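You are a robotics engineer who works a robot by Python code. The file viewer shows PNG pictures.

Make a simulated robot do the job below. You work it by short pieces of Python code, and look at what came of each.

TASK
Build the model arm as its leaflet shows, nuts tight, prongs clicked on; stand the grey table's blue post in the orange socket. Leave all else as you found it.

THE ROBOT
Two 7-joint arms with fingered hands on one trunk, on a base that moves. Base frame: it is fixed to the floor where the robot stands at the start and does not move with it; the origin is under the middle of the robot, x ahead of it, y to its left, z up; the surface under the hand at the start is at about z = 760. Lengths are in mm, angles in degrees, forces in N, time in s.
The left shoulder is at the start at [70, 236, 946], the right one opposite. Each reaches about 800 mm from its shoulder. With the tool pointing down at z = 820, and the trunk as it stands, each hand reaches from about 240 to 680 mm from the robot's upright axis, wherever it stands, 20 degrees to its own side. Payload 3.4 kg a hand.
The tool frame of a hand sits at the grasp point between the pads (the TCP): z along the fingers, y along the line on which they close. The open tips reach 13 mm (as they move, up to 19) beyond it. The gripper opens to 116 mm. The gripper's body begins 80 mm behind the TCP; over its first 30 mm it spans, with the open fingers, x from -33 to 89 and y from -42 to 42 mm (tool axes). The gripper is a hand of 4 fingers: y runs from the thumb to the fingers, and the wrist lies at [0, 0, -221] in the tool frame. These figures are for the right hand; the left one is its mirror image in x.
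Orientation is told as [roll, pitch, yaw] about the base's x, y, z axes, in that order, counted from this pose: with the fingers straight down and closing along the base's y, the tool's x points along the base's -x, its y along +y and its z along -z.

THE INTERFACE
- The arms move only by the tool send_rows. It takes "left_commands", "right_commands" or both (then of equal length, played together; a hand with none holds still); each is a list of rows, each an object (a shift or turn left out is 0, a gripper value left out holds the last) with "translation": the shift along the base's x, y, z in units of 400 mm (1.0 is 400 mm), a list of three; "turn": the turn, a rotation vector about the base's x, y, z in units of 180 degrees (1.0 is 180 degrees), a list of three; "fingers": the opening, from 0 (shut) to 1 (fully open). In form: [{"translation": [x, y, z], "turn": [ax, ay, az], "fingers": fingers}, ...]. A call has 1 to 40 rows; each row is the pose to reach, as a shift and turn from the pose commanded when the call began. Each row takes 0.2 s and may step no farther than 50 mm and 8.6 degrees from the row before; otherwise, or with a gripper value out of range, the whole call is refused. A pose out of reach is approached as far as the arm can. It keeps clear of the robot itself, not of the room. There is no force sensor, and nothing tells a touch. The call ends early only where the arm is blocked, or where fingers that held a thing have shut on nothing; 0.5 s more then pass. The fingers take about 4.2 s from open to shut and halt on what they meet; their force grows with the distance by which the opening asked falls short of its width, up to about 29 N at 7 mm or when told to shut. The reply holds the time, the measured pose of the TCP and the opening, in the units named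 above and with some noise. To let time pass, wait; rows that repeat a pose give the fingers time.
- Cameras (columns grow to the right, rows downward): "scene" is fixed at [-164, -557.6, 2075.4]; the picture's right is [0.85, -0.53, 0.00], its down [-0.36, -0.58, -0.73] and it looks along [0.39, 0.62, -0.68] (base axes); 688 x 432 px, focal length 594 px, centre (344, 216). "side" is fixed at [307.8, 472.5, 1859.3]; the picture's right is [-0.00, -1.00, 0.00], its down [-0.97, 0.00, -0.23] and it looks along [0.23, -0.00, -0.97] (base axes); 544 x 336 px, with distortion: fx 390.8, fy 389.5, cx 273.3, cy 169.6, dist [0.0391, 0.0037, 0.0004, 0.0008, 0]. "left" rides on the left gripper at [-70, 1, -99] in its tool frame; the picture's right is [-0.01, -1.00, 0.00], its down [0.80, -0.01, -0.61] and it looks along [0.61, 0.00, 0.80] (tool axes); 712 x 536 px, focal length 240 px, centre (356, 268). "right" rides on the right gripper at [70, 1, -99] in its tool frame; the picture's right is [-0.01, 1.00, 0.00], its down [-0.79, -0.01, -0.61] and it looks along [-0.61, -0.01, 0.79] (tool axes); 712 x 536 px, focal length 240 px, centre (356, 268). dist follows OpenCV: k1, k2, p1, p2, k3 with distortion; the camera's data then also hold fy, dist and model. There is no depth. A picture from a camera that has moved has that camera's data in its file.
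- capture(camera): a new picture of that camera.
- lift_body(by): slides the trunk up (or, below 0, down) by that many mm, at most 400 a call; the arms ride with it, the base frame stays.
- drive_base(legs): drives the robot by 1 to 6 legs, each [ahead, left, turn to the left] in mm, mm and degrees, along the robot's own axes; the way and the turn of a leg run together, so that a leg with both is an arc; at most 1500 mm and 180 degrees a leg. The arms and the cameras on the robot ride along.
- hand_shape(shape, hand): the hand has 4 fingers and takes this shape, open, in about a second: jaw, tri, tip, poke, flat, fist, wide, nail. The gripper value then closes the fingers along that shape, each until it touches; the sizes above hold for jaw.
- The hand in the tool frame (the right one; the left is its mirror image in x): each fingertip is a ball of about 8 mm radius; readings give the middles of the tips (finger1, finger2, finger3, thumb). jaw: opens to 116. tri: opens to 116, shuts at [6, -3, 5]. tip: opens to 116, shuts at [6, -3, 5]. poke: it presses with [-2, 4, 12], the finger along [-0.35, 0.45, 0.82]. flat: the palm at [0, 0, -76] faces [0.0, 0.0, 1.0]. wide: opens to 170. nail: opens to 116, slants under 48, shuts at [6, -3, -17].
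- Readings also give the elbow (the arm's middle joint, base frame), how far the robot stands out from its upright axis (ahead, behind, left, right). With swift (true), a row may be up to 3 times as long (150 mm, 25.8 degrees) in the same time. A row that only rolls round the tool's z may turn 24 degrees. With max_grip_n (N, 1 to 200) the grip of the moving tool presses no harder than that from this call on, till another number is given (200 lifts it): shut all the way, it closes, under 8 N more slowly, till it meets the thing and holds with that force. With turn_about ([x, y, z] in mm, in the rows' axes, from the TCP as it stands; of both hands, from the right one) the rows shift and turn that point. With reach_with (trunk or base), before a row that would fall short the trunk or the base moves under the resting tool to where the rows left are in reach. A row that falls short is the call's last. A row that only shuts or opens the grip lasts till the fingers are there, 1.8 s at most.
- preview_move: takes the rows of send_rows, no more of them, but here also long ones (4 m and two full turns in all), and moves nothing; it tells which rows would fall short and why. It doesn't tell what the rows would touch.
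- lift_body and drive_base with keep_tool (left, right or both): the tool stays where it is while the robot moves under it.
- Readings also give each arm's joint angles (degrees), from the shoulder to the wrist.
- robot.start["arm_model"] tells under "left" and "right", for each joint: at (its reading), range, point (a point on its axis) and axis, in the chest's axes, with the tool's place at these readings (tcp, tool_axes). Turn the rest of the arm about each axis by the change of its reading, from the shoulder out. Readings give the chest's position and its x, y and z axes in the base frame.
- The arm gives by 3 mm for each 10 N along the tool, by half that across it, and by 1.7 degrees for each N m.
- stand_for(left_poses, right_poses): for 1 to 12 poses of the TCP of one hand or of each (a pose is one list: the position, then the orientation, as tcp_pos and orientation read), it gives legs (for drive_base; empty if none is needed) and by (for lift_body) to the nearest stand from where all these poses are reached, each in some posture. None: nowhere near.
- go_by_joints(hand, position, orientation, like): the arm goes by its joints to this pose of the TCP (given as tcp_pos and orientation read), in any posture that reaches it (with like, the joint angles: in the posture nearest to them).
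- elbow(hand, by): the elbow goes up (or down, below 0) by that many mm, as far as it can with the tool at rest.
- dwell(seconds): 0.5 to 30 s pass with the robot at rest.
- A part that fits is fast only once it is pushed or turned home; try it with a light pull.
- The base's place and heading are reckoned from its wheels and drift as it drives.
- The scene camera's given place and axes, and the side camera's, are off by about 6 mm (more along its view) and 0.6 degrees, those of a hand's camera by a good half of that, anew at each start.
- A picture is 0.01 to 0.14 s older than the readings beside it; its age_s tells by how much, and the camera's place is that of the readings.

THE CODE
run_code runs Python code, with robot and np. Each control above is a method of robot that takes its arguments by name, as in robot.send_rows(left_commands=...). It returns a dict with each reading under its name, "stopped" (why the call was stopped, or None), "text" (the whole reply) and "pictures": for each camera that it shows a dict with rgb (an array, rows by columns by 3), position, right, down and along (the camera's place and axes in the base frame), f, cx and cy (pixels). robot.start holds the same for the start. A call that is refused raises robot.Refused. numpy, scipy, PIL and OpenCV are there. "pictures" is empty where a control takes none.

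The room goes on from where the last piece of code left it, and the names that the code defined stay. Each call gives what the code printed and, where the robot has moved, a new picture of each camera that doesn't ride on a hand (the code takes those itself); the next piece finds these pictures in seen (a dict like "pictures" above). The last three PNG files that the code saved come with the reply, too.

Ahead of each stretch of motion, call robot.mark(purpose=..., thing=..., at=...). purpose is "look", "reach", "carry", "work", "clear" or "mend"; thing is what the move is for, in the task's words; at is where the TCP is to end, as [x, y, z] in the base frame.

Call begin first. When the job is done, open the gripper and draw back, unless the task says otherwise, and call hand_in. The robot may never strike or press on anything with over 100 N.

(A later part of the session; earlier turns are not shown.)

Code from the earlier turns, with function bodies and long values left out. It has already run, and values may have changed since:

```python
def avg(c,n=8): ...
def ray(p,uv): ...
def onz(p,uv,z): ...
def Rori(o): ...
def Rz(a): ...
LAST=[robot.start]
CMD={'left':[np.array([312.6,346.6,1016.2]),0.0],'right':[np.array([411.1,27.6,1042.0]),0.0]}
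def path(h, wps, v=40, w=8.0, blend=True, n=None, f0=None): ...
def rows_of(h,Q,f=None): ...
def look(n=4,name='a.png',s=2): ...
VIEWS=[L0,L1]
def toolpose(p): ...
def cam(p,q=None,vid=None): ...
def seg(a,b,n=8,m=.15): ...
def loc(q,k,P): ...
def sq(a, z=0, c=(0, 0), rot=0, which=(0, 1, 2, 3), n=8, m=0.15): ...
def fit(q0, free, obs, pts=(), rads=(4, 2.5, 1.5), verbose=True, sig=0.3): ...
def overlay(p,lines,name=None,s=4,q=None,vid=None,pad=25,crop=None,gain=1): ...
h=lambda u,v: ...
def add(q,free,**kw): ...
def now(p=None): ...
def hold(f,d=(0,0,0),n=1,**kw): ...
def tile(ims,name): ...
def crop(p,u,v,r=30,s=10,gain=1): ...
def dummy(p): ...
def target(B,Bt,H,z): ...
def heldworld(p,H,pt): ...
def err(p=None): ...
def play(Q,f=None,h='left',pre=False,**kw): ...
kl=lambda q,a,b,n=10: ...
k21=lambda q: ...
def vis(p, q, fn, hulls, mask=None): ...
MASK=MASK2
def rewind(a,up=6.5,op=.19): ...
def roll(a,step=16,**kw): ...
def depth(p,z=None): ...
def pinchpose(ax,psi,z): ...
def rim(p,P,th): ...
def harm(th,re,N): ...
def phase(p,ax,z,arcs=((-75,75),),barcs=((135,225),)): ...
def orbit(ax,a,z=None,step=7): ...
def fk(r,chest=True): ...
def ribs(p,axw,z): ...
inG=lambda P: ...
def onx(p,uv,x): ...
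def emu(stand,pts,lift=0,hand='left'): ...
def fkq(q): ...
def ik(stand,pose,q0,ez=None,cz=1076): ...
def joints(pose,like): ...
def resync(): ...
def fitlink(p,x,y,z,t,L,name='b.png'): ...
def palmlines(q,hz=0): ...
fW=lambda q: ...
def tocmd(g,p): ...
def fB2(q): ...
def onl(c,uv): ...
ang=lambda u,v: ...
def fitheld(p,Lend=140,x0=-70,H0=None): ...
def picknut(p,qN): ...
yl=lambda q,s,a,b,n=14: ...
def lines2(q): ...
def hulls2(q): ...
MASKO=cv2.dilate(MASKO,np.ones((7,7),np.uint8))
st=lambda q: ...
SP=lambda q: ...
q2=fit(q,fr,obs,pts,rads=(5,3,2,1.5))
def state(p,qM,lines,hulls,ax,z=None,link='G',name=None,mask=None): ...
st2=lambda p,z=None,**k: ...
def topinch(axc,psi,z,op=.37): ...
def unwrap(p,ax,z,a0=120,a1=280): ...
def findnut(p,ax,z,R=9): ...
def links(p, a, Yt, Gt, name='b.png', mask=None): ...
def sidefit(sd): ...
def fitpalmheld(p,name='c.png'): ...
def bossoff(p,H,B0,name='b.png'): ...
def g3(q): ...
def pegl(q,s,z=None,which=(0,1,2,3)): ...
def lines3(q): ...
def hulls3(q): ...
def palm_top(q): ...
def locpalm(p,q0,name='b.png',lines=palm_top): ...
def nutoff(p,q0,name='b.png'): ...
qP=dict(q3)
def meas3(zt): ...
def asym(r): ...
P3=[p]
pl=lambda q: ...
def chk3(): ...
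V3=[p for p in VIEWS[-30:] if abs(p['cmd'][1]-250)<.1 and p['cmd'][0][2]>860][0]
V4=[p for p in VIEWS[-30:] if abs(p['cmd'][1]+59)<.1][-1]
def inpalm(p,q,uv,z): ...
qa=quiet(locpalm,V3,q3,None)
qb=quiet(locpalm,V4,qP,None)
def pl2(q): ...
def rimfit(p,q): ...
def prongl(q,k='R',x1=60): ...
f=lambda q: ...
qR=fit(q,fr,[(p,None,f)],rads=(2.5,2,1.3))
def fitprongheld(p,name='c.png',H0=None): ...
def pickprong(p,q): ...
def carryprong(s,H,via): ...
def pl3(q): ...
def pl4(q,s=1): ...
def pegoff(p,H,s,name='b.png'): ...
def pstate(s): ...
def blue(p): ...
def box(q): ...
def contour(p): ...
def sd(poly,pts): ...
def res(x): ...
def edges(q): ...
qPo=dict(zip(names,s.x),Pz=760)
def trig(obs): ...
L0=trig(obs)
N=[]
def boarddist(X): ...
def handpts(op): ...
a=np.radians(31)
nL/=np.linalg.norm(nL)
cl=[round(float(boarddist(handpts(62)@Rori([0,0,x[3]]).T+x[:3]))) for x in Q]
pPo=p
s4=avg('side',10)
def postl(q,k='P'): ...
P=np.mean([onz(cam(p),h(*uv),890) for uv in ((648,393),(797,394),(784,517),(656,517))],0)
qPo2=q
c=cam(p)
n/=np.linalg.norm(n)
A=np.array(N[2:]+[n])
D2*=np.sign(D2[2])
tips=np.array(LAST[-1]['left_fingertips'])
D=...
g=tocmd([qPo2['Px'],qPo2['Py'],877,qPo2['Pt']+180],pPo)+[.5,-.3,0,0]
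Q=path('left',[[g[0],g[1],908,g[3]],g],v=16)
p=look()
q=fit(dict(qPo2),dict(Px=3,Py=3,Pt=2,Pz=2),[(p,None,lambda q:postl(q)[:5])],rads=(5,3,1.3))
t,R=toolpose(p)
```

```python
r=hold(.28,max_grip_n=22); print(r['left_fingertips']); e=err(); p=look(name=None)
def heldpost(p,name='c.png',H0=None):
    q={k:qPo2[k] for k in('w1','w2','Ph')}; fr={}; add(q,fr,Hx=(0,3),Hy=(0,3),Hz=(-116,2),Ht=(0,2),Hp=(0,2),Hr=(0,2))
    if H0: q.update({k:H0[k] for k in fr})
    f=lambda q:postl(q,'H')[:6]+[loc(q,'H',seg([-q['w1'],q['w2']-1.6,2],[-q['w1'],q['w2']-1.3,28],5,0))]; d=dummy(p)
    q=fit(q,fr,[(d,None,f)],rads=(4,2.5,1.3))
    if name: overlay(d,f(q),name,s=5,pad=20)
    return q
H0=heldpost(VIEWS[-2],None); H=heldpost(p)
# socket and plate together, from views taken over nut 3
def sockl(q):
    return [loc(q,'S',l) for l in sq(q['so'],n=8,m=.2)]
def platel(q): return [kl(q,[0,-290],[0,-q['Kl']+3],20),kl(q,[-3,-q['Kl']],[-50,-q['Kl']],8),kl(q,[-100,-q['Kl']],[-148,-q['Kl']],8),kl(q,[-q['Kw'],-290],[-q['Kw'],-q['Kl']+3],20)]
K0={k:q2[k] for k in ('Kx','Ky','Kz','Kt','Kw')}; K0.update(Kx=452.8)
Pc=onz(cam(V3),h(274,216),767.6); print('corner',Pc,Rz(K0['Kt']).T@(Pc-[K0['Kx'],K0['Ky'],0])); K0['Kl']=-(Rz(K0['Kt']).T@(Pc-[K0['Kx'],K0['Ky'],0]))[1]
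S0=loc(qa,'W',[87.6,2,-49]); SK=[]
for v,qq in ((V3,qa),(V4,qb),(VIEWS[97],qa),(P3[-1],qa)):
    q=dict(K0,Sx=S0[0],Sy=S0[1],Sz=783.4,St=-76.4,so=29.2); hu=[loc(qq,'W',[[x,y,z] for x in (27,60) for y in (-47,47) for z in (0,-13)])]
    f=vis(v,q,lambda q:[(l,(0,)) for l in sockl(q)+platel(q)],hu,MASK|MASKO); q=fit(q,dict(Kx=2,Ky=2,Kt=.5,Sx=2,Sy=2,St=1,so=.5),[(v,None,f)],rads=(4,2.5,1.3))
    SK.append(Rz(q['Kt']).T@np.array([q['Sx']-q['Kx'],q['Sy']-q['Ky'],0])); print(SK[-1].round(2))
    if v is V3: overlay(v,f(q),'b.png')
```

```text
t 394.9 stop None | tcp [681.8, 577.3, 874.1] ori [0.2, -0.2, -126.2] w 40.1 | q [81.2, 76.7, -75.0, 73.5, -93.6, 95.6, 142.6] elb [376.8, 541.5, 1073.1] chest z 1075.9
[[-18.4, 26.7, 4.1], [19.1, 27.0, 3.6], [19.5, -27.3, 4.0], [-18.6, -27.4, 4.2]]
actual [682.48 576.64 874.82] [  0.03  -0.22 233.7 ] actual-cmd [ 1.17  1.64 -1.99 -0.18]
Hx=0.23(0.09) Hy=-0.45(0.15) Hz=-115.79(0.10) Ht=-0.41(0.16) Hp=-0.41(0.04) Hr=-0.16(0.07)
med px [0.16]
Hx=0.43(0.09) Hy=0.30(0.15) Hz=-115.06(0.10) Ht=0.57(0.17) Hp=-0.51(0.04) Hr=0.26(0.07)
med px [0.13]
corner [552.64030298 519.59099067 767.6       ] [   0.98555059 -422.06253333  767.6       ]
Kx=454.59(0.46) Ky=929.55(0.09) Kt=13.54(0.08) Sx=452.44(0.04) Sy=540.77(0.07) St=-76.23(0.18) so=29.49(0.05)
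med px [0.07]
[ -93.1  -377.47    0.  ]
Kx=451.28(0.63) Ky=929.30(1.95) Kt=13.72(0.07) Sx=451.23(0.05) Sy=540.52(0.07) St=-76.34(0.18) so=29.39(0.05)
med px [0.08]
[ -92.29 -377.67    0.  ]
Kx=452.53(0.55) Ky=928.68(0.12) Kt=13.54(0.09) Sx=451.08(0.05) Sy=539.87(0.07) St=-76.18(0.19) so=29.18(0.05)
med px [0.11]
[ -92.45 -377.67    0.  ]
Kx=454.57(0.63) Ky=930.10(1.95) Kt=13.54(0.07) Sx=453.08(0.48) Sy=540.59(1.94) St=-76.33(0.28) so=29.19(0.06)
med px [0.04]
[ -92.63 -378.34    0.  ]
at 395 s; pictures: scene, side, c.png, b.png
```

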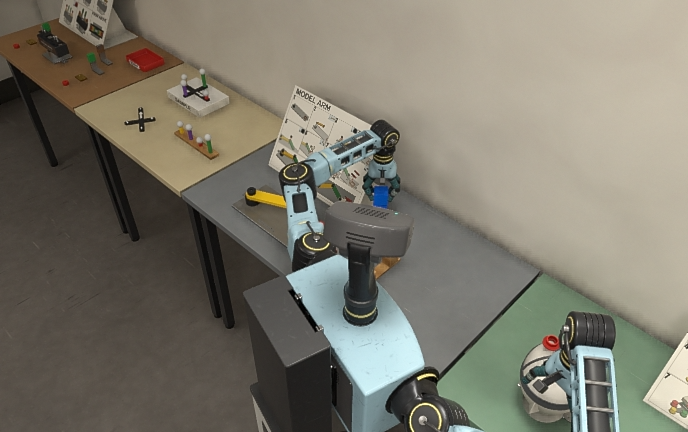

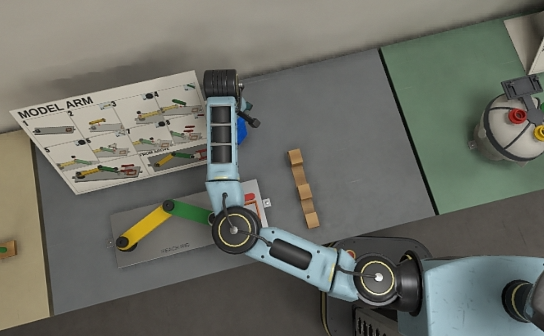

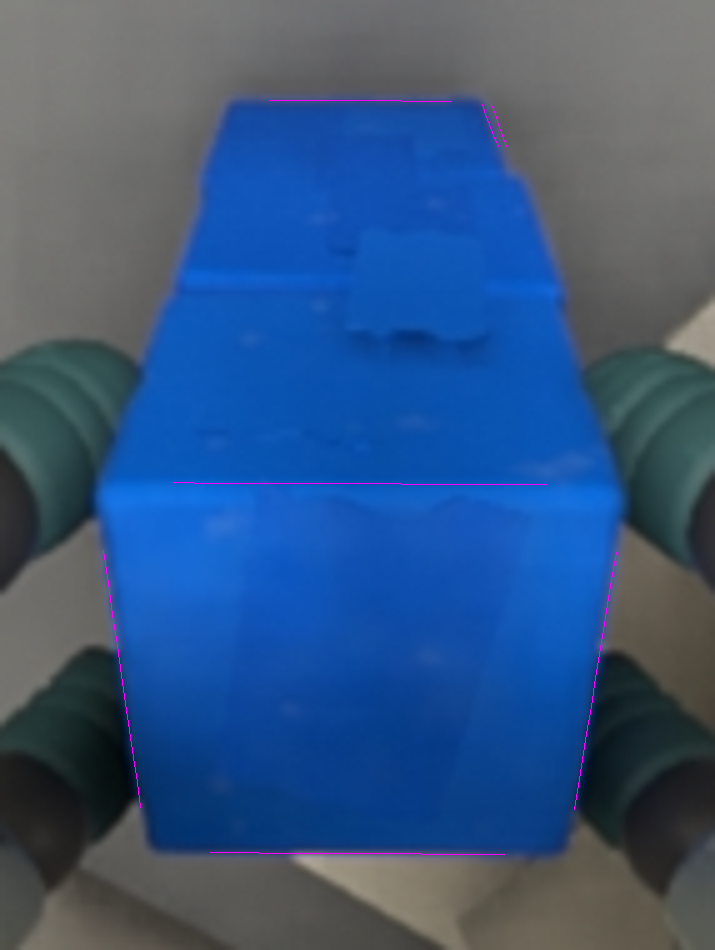

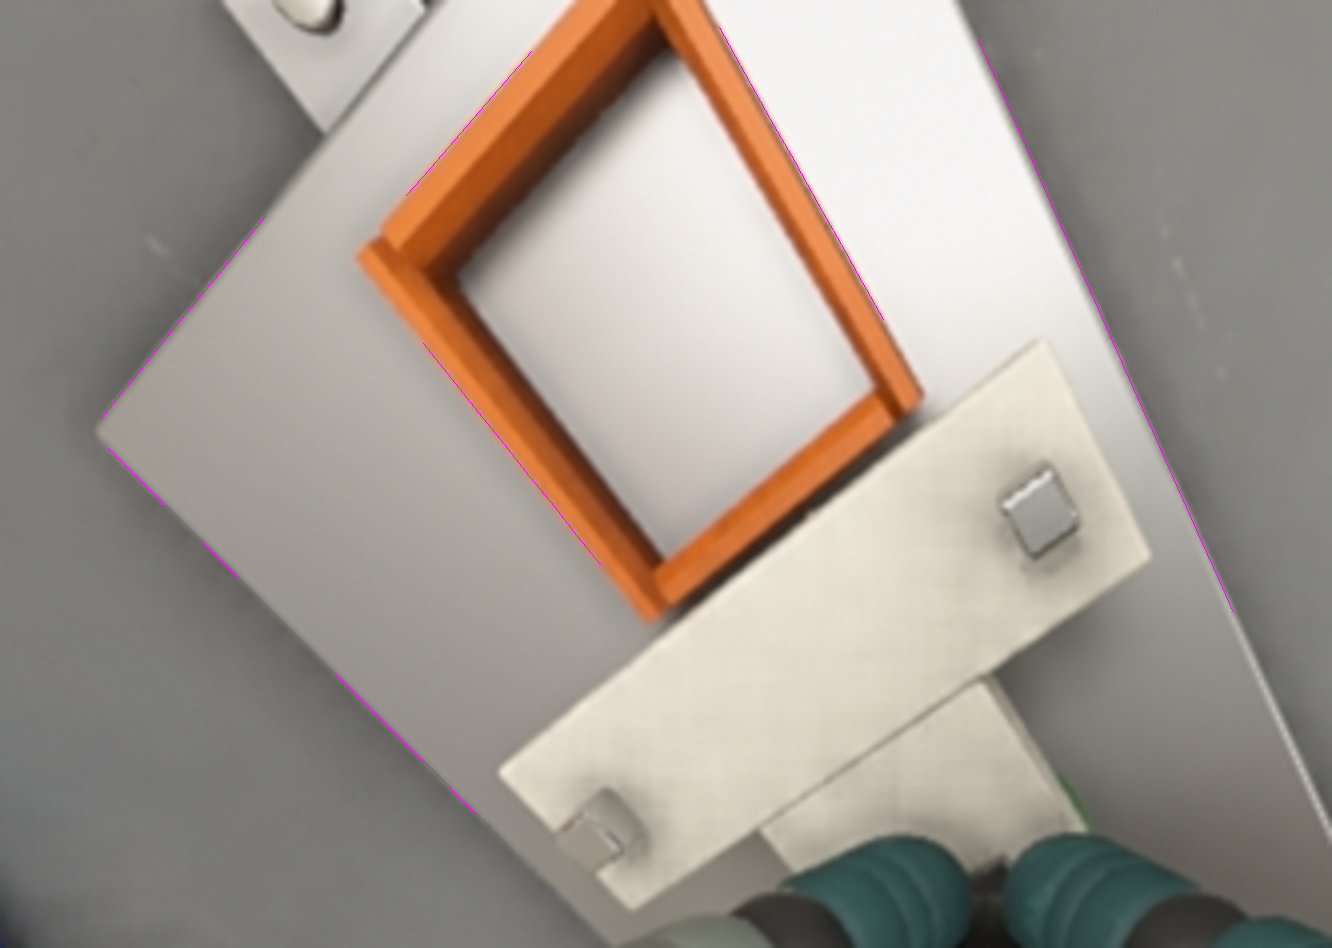

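```python
c=np.r_[CMD['left'][0],CMD['left'][1]]; g=target([451.6,540.4],13.6,H,972); robot.mark(purpose="carry",thing="blue post",at=[451.3,540.1,883]); g[:2]-=[1.4,1.4]; print(g)
Q=path('left',[[c[0]-6,c[1]-8,1000,c[3]],[g[0],g[1],1000,g[3]],g],v=32); Q=np.r_[[c+[0,0,4,0]],Q]
print([round(float(boarddist(handpts(44)@Rori([0,0,x[3]]).T+x[:3]))) for x in Q]); print(Q[:,[0,2]].round().tolist())
r=play(Q,pre=True); print(r['left_fingertips']); e=err(); p=look(); pS=p; H=heldpost(p,H0=H)
```

```text
[449.846868   538.61253388 972.         193.03273241]
[10, 13, 24, 40, 60, 85, 108, 130, 154, 176, 199, 221, 227, 221]
[[681.0, 881.0], [681.0, 889.0], [680.0, 914.0], [678.0, 945.0], [672.0, 975.0], [651.0, 996.0], [621.0, 1000.0], [590.0, 1000.0], [559.0, 1000.0], [528.0, 1000.0], [498.0, 1000.0], [467.0, 998.0], [450.0, 984.0], [450.0, 972.0]]
t 397.1 stop None | tcp [598.2, 560.1, 999.4] ori [0.0, 0.1, -140.6] w 40.1 | q [100.0, 89.0, -74.4, 92.2, -88.9, 115.4, 135.3] elb [322.2, 557.3, 1088.5] chest z 1076.8
[[-18.4, 26.7, 4.1], [19.1, 27.0, 3.6], [19.5, -27.3, 4.0], [-18.6, -27.4, 4.2]]
actual [ 598.28  559.17 1000.32] [ -0.04   0.03 219.38] actual-cmd [148.44  20.56  28.32  26.34]
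Hx=0.41(0.08) Hy=0.34(0.16) Hz=-115.18(0.11) Ht=0.43(0.17) Hp=-0.44(0.04) Hr=0.31(0.07)
med px [0.12]
at 397 s; pictures: scene, side, a.png, c.png
```

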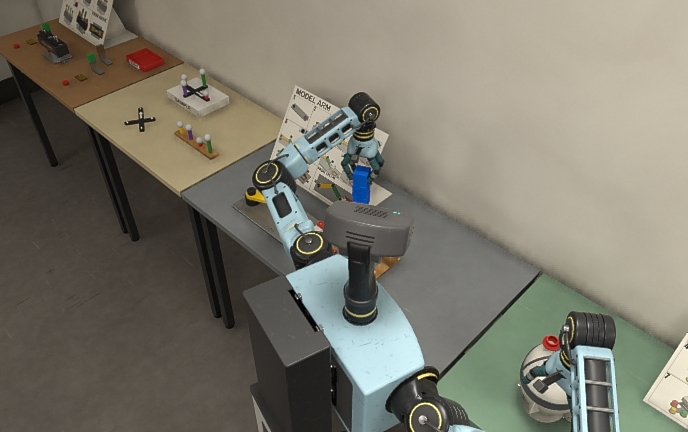

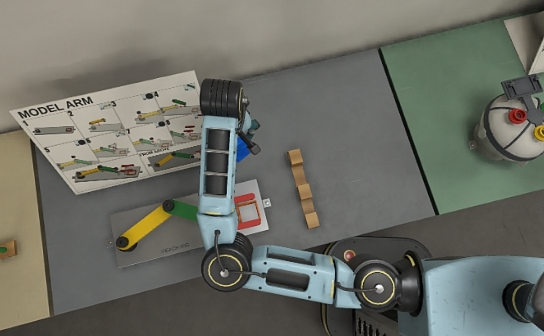

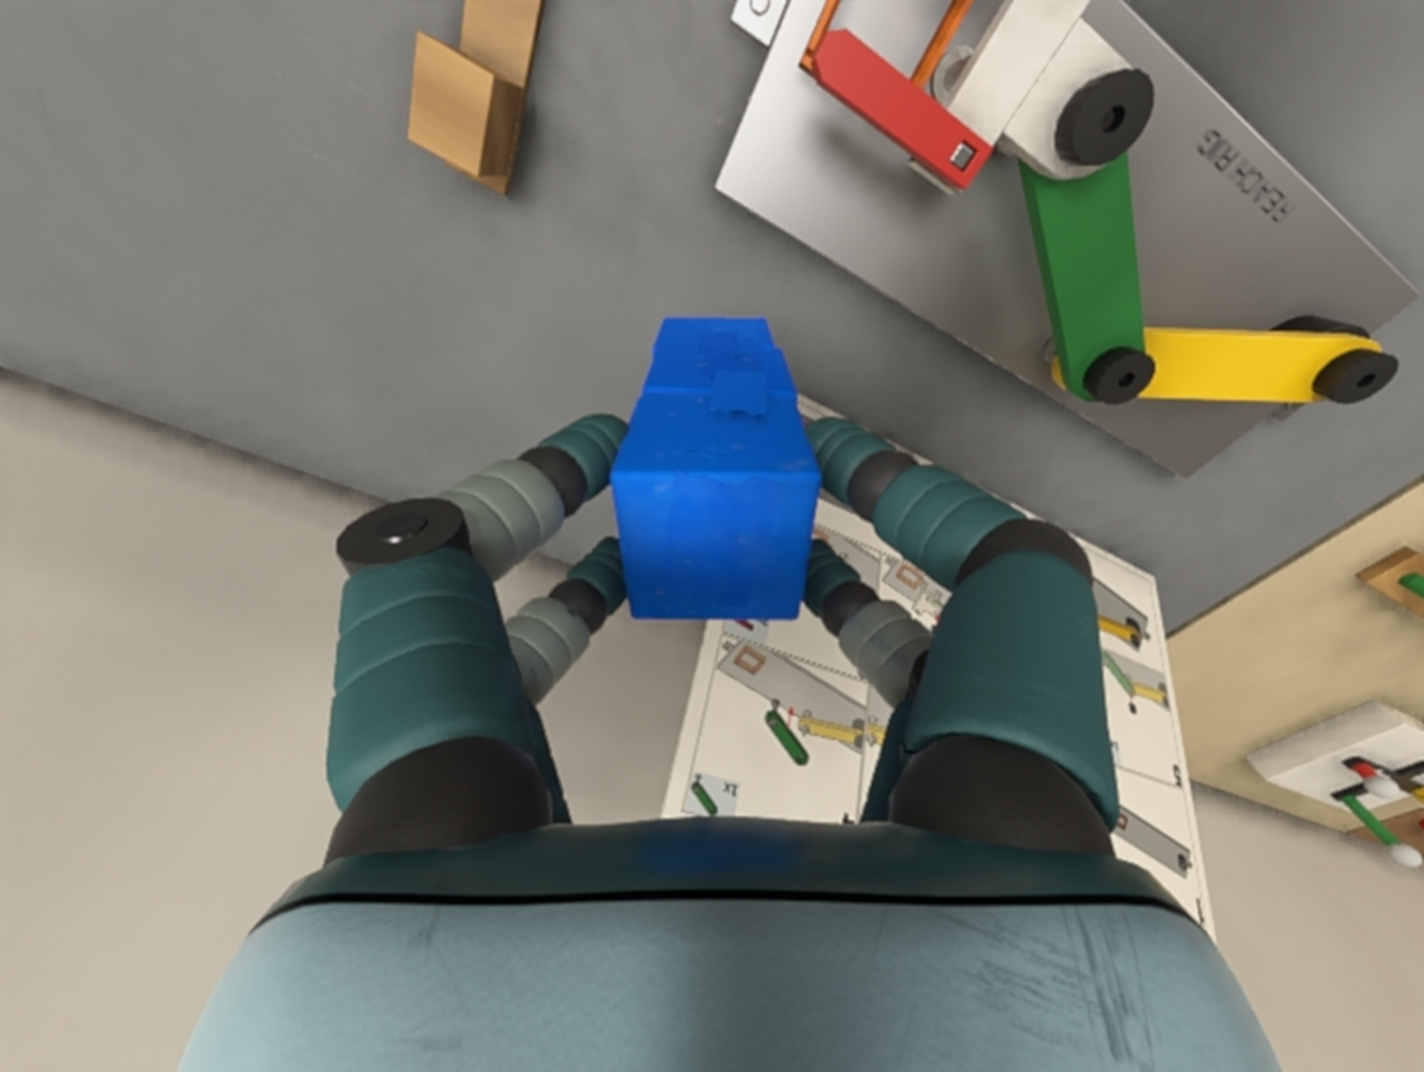

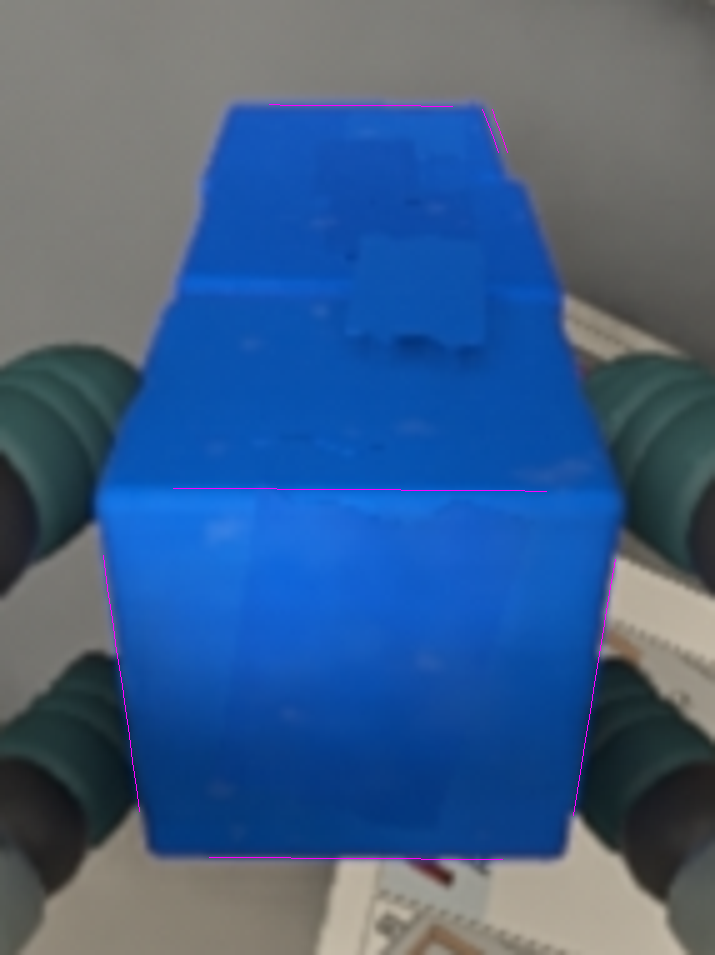

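```python
import re,ast
t=robot.preview_move(left_commands=[dict(translation=[0,0,0],turn=[0,0,0])])['text']; print(t)
T_=np.array(ast.literal_eval(t.split('frame):')[1].strip())); print(T_.mean(0), np.array(r['left_tcp_pos'])+Rori(r['left_orientation'])@np.array(r['left_fingertips']).mean(0))
resync(); print(CMD['left']); c=np.r_[CMD['left'][0],CMD['left'][1]]
g=target([451.6,540.4],13.6,H,971); Q=path('left',[[555,554,974,212],g],v=30); print(Q.round())
print(robot.preview_move(left_commands=rows_of('left',Q))['text'])
B_=(200.5,50.7,-2.4)
for ez in (1070,1090,1120,1150): print(ez,ik(B_,g,np.array(r['left_joint angles']),ez))
```

```text
every row is in reach
left fingertips at the last pose, as now bent (base frame): [[600.0, 526.0, 995.0], [629.0, 550.0, 995.0], [595.0, 592.0, 995.0], [565.0, 567.0, 995.0]]
[597.25 558.75 995.  ] [598.35577131 560.55147877 995.42570419]
[array([ 598.28225956,  559.17209389, 1000.31959022]), 219.37603537001138]
[[589. 558. 994. 218.]
 [569. 556. 983. 214.]
 [542. 552. 975. 210.]
 [514. 548. 973. 204.]
 [485. 545. 972. 199.]
 [463. 542. 971. 195.]
 [451. 540. 971. 193.]]
every row is in reach
left fingertips at the last pose, as now bent (base frame): [[438.0, 509.0, 966.0], [475.0, 518.0, 966.0], [462.0, 570.0, 966.0], [425.0, 561.0, 966.0]]
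1070 (array([ 97.5, 121.5, -71.9, 122.3, -79.7, 112.8, 107.9]), 0.0, array([ 169.,  535., 1070.]))
1090 (array([ 89.1, 123.2, -67. , 122.3, -77.1, 108.5, 106.9]), 0.0, array([ 161.,  531., 1090.]))
1120 (array([ 77.9, 126.3, -61. , 122.3, -73.3, 102.3, 105.2]), 0.0, array([ 153.,  523., 1120.]))
1150 (array([ 68.2, 130. , -56.4, 122.3, -69.4,  96.2, 103.1]), 0.0, array([ 148.,  513., 1150.]))
at 397 s; pictures: scene, side
```

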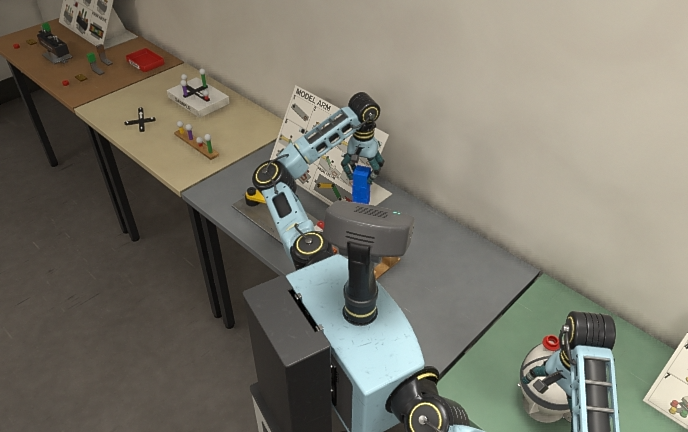

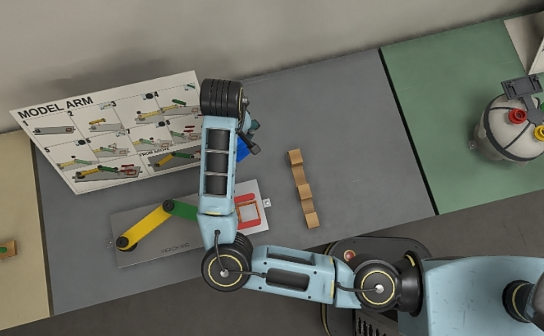

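```python
r=play(Q,pre=True); print([l for l in r['text'].split('\n') if 'reach' in l]); e=err(); p=look(); pS=p; H=heldpost(p,None,H0=H)
```

```text
t 399.0 stop None | tcp [451.4, 539.9, 970.3] ori [0.3, 0.0, -166.7] w 40.1 | q [101.6, 120.4, -74.3, 123.0, -80.3, 114.5, 109.6] elb [176.1, 540.7, 1061.7] chest z 1078.4
[]
actual [451.81 539.73 970.94] [  0.08   0.06 193.32] actual-cmd [ 0.52 -0.24 -0.06  0.15]
Hx=0.34(0.09) Hy=0.27(0.15) Hz=-115.13(0.11) Ht=0.43(0.17) Hp=-0.43(0.04) Hr=0.27(0.07)
med px [0.15]
at 399 s; pictures: scene, side, a.png
```

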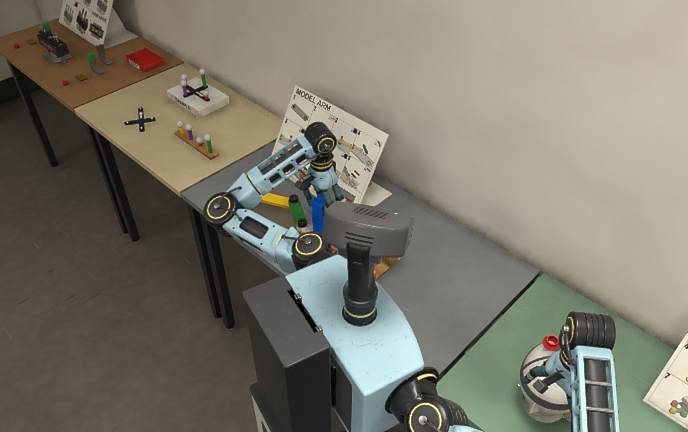

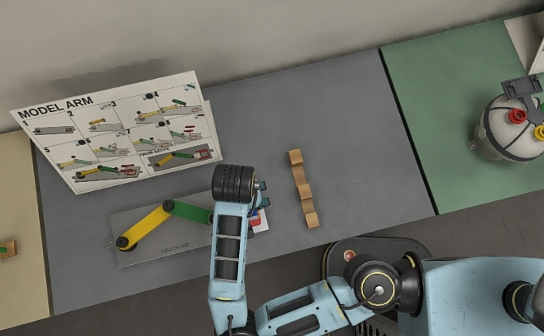

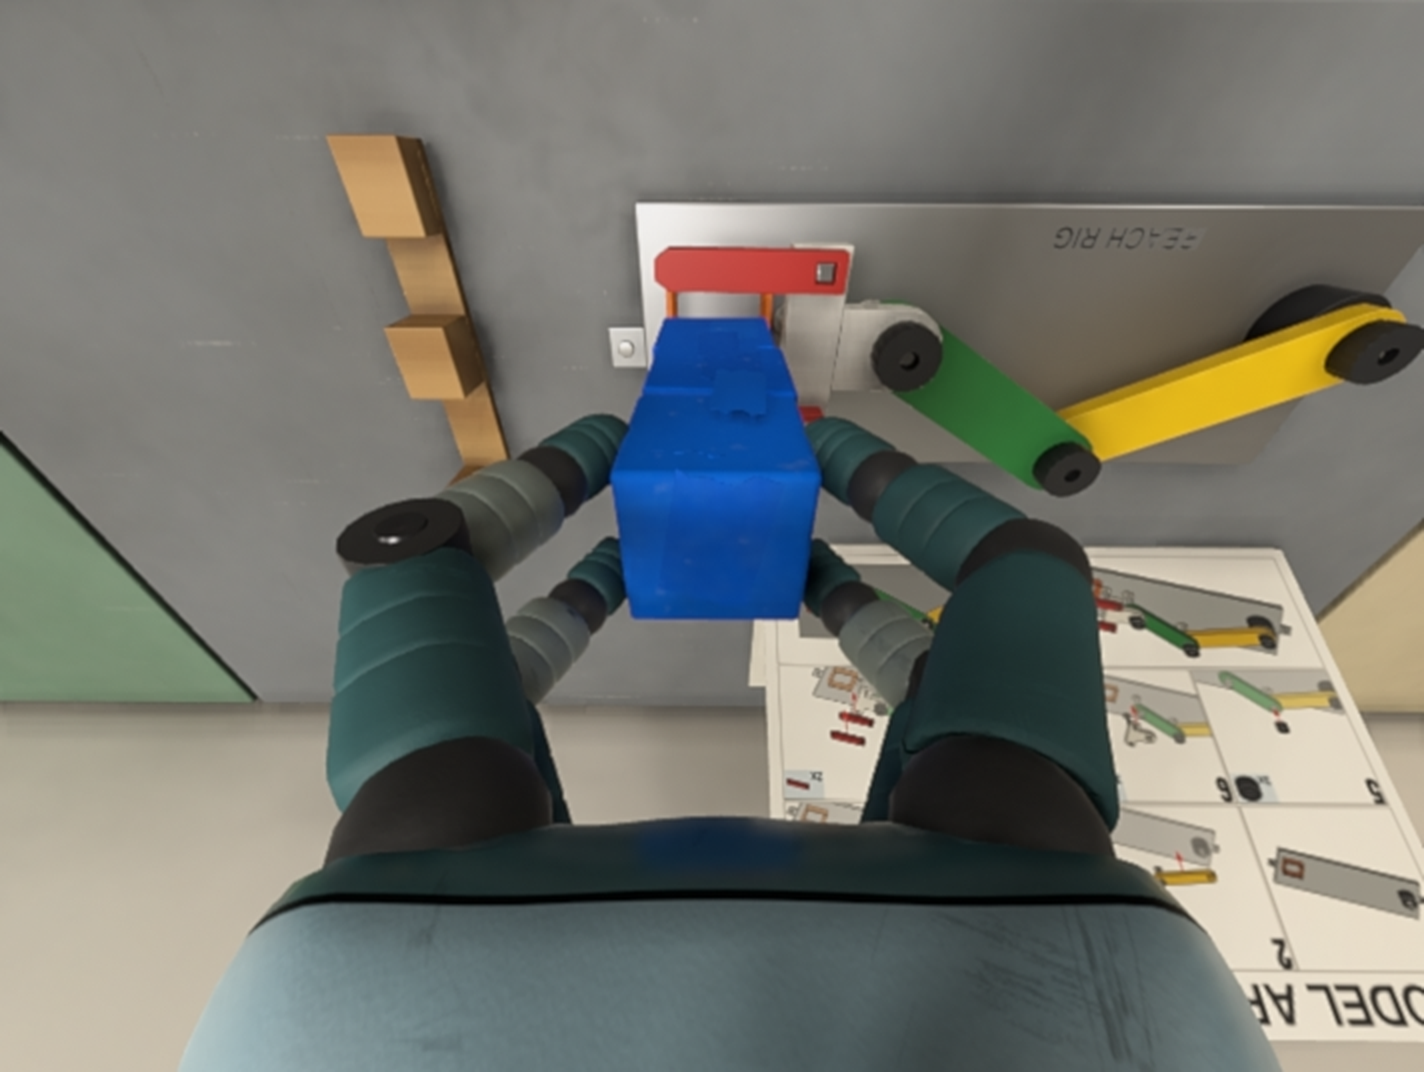

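```python
def sockoff(p,H,name='b.png'):
    q=dict(K0,Kx=453.,Ky=929.3); f=lambda q:[kl(q,[-q['Kw'],-100],[-q['Kw'],-290],20),kl(q,[-q['Kw'],-412],[-q['Kw'],-420],3),kl(q,[-95,-q['Kl']],[-148,-q['Kl']],10),kl(q,[0,-10],[0,-110],12)]
    q=fit(q,dict(Kx=3,Ky=3,Kt=.5,Kz=.7),[(p,None,f)],rads=(3,2,1.3),verbose=False); S=loc(q,'K',[-92.6,-377.6,0])
    R0=loc(qP,'W',[44,-35,11.3]); qr=dict(qR,Rx=R0[0],Ry=R0[1],Rz=R0[2],Rt=-76.9); fr=lambda q:[l for i,l in enumerate(prongl(q)) if i in(4,7,8,9)]
    qr=fit(qr,dict(Rx=3,Ry=3,Rt=1,Rz=.7),[(p,None,fr)],rads=(3,2,1.3),verbose=False)
    b=heldworld(p,H,[0,0,0]); R_=Rz(-76.4).T
    print('socket - foot',(S-b).round(2),'plate axes',(R_@(S-b)).round(2),'angle',round(now(p)[1][2]-180+H['Ht']-q['Kt'],2),'| foot in prong frame',(Rz(qr['Rt']).T@(b-[qr['Rx'],qr['Ry'],qr['Rz']])).round(1),'prong angle',round(qr['Rt']-q['Kt']+90,2))
    qs=dict(Sx=S[0],Sy=S[1],Sz=q['Kz']+15.8,St=q['Kt'],so=29.3)
    if name: overlay(p,f(q)+fr(qr)+sockl(qs),name,s=7,crop=(290,70,480,220))
    return S-b
d=sockoff(p,H)
```

```text
socket - foot [  1.08   2.54 -89.05] plate axes [ -2.22   1.64 -89.05] angle -0.06 | foot in prong frame [44.5 38.2  9.8] prong angle -0.75
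at 399 s; pictures: b.png
```

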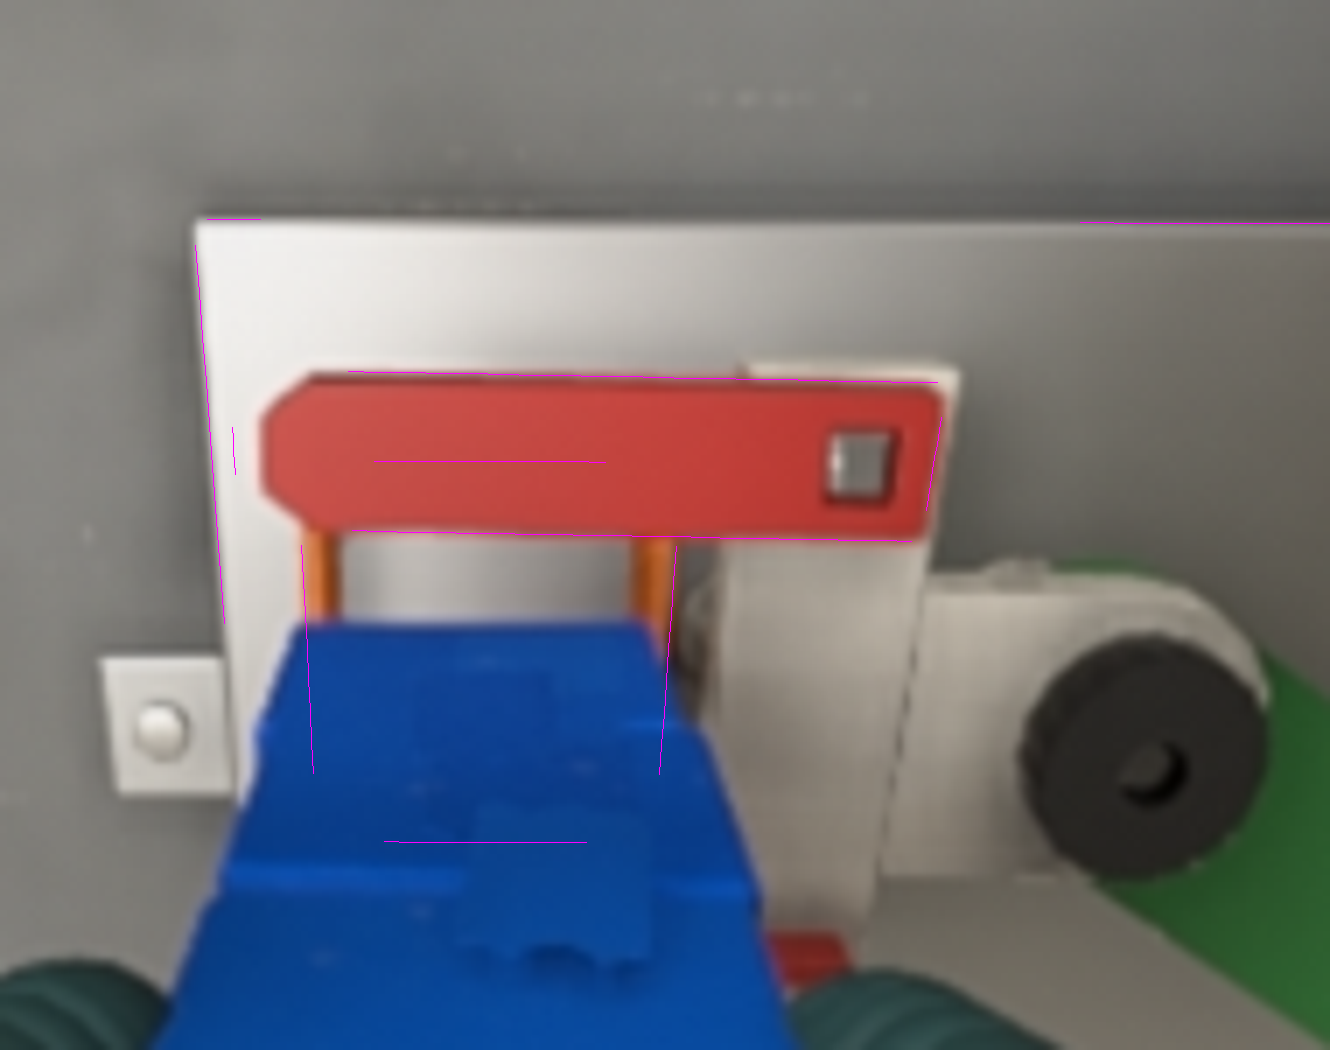

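```python
c=np.r_[CMD['left'][0],CMD['left'][1]]; zs=[968,963,958,953,946,936,925,915,909,906]
r=play([[c[0]-.1,c[1]+.7,z,c[3]-.2] for z in zs],pre=True); print([l for l in r['text'].split('\n') if 'reach' in l]); e=err(); p=look(); H=heldpost(p,None,H0=H); d=sockoff(p,H)
```

```text
t 401.4 stop None | tcp [449.0, 540.8, 904.4] ori [0.1, -0.2, -166.7] w 40.1 | q [87.0, 126.9, -78.5, 126.9, -82.8, 96.2, 106.3] elb [146.6, 527.3, 1091.3] chest z 1078.0
[]
actual [449.75 540.06 905.08] [  0.17  -0.2  193.32] actual-cmd [-1.43 -0.61 -0.92  0.36]
Hx=0.97(0.48) Hy=-0.37(0.88) Hz=-115.32(0.15) Ht=0.17(0.23) Hp=-0.63(0.18) Hr=-0.02(0.40)
med px [0.17]
socket - foot [  2.     1.83 -22.16] plate axes [ -1.3    2.38 -22.16] angle -0.28 | foot in prong frame [ 44.1  37.8 -55.1] prong angle -0.7
at 401 s; pictures: scene, side, a.png, b.png
```

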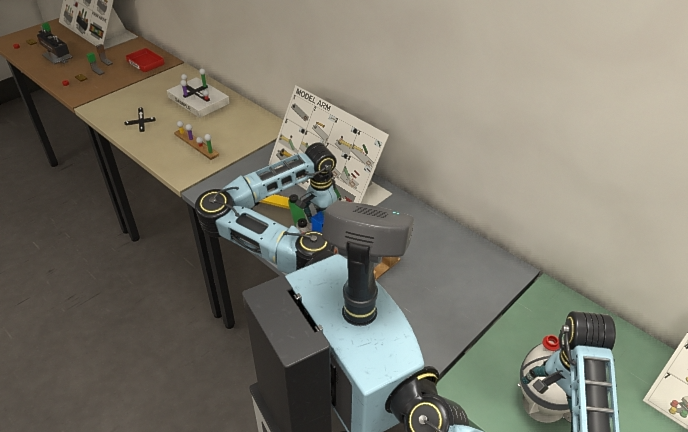

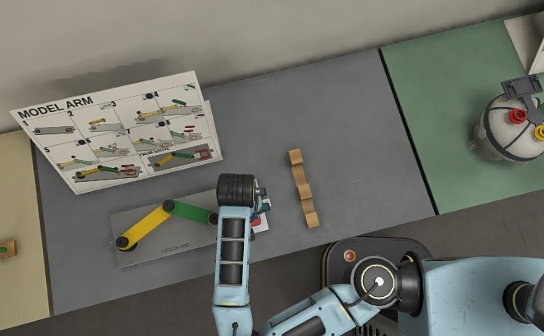

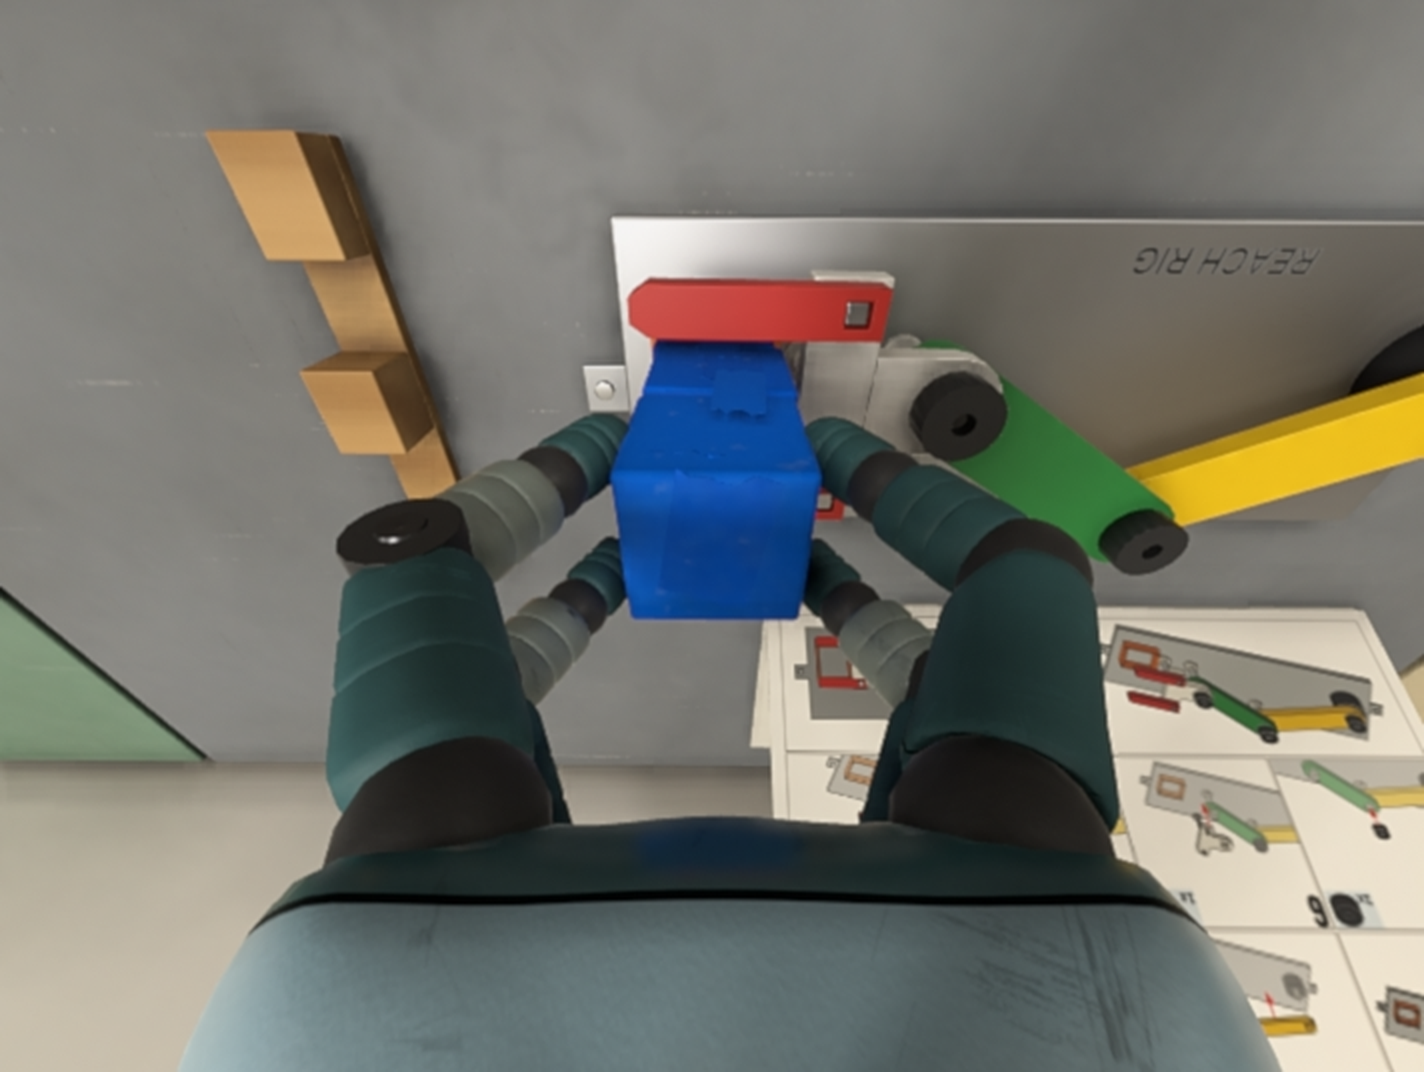

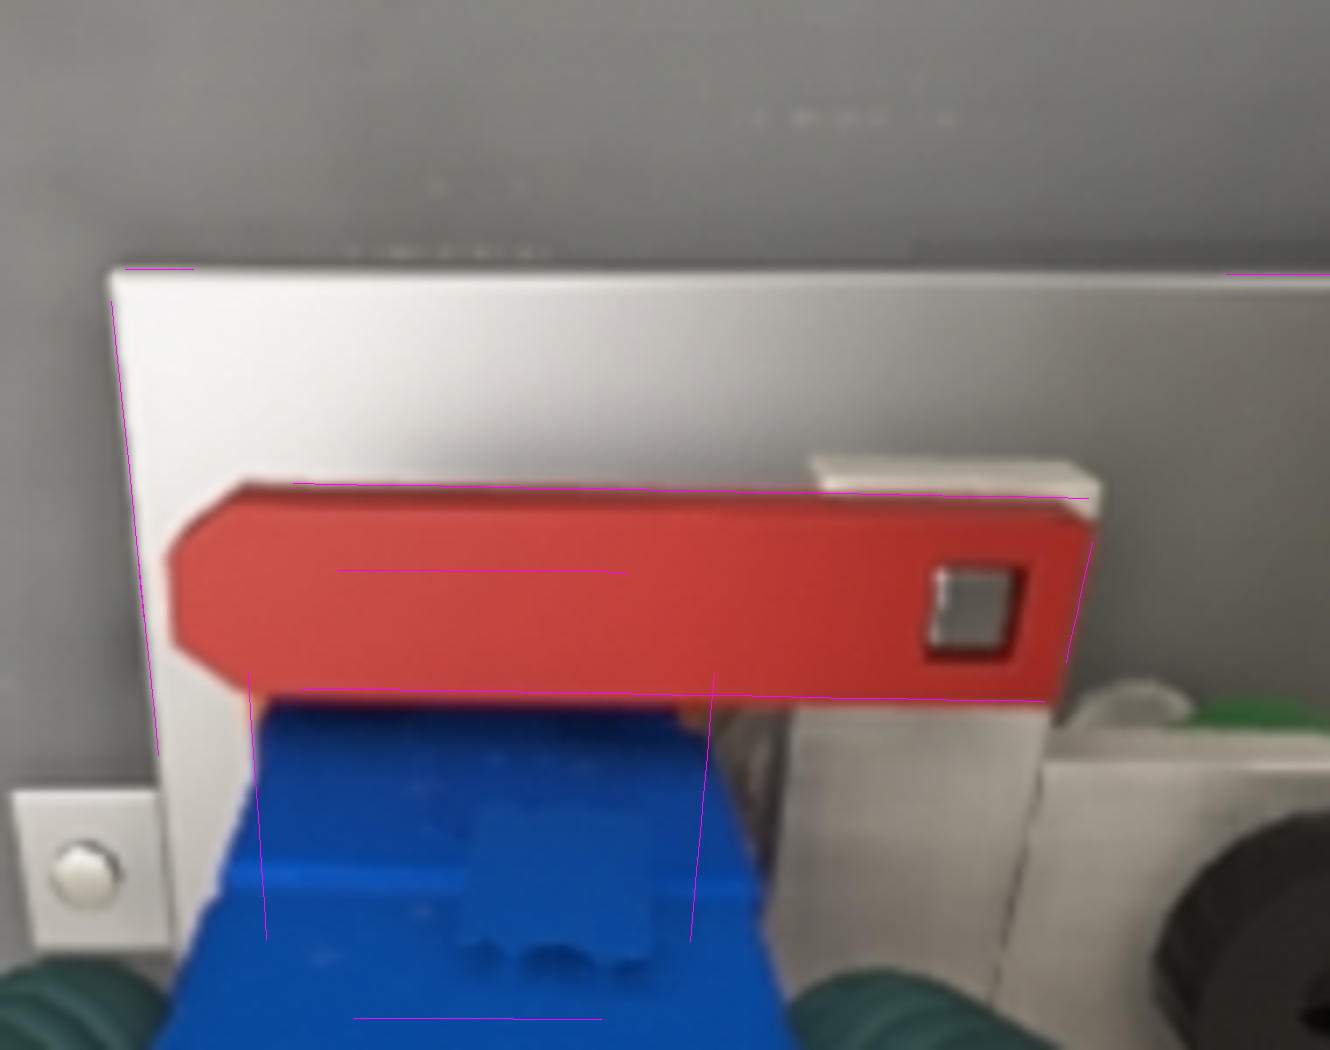

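```python
H=heldpost(pS,None); c=np.r_[CMD['left'][0],CMD['left'][1]]
r=play([[c[0]+1.4,c[1]+1.1,z,c[3]+.1] for z in (904,900,896,892)]); e=err(); p=look(name=None); H1=heldpost(p,None,H0=H)
if e[2]<1 and H1['Hz']<H['Hz']+1.2:
    r=play([[c[0]+1.4,c[1]+1.1,z,c[3]+.1] for z in (889,886,883.5,882)]); e=err(); p=look(); H1=heldpost(p,None,H0=H)
d=sockoff(p,H1)
```

```text
Hx=0.34(0.09) Hy=0.27(0.15) Hz=-115.14(0.11) Ht=0.43(0.17) Hp=-0.43(0.04) Hr=0.27(0.07)
med px [0.16]
t 402.7 stop None | tcp [451.3, 542.3, 890.2] ori [0.1, -0.1, -166.7] w 40.1 | q [86.1, 126.9, -80.8, 127.0, -84.3, 93.3, 106.1] elb [147.0, 529.9, 1094.9] chest z 1078.0
actual [451.54 541.97 890.72] [  0.14  -0.13 193.35] actual-cmd [-1.04  0.2  -1.28  0.29]
Hx=1.04(0.50) Hy=0.42(0.92) Hz=-115.29(0.16) Ht=0.43(0.24) Hp=-0.68(0.18) Hr=0.30(0.42)
med px [0.17]
t 403.7 stop None | tcp [452.4, 540.7, 885.2] ori [0.2, 0.1, -166.6] w 40.6 | q [85.6, 127.0, -82.0, 127.1, -85.0, 91.9, 106.2] elb [144.6, 525.1, 1094.2] chest z 1078.5
actual [452.25 540.49 884.93] [  0.14  -0.11 193.47] actual-cmd [-0.33 -1.28  2.93  0.4 ]
Hx=1.17(0.48) Hy=0.84(0.92) Hz=-114.96(0.14) Ht=0.31(0.22) Hp=-0.71(0.18) Hr=0.45(0.42)
med px [0.16]
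socket - foot [-0.47  0.08 -1.93] plate axes [-0.19 -0.43 -1.93] angle -0.08 | foot in prong frame [ 43.1  40.2 -73.7] prong angle -1.91
at 404 s; pictures: scene, side, a.png, b.png
```

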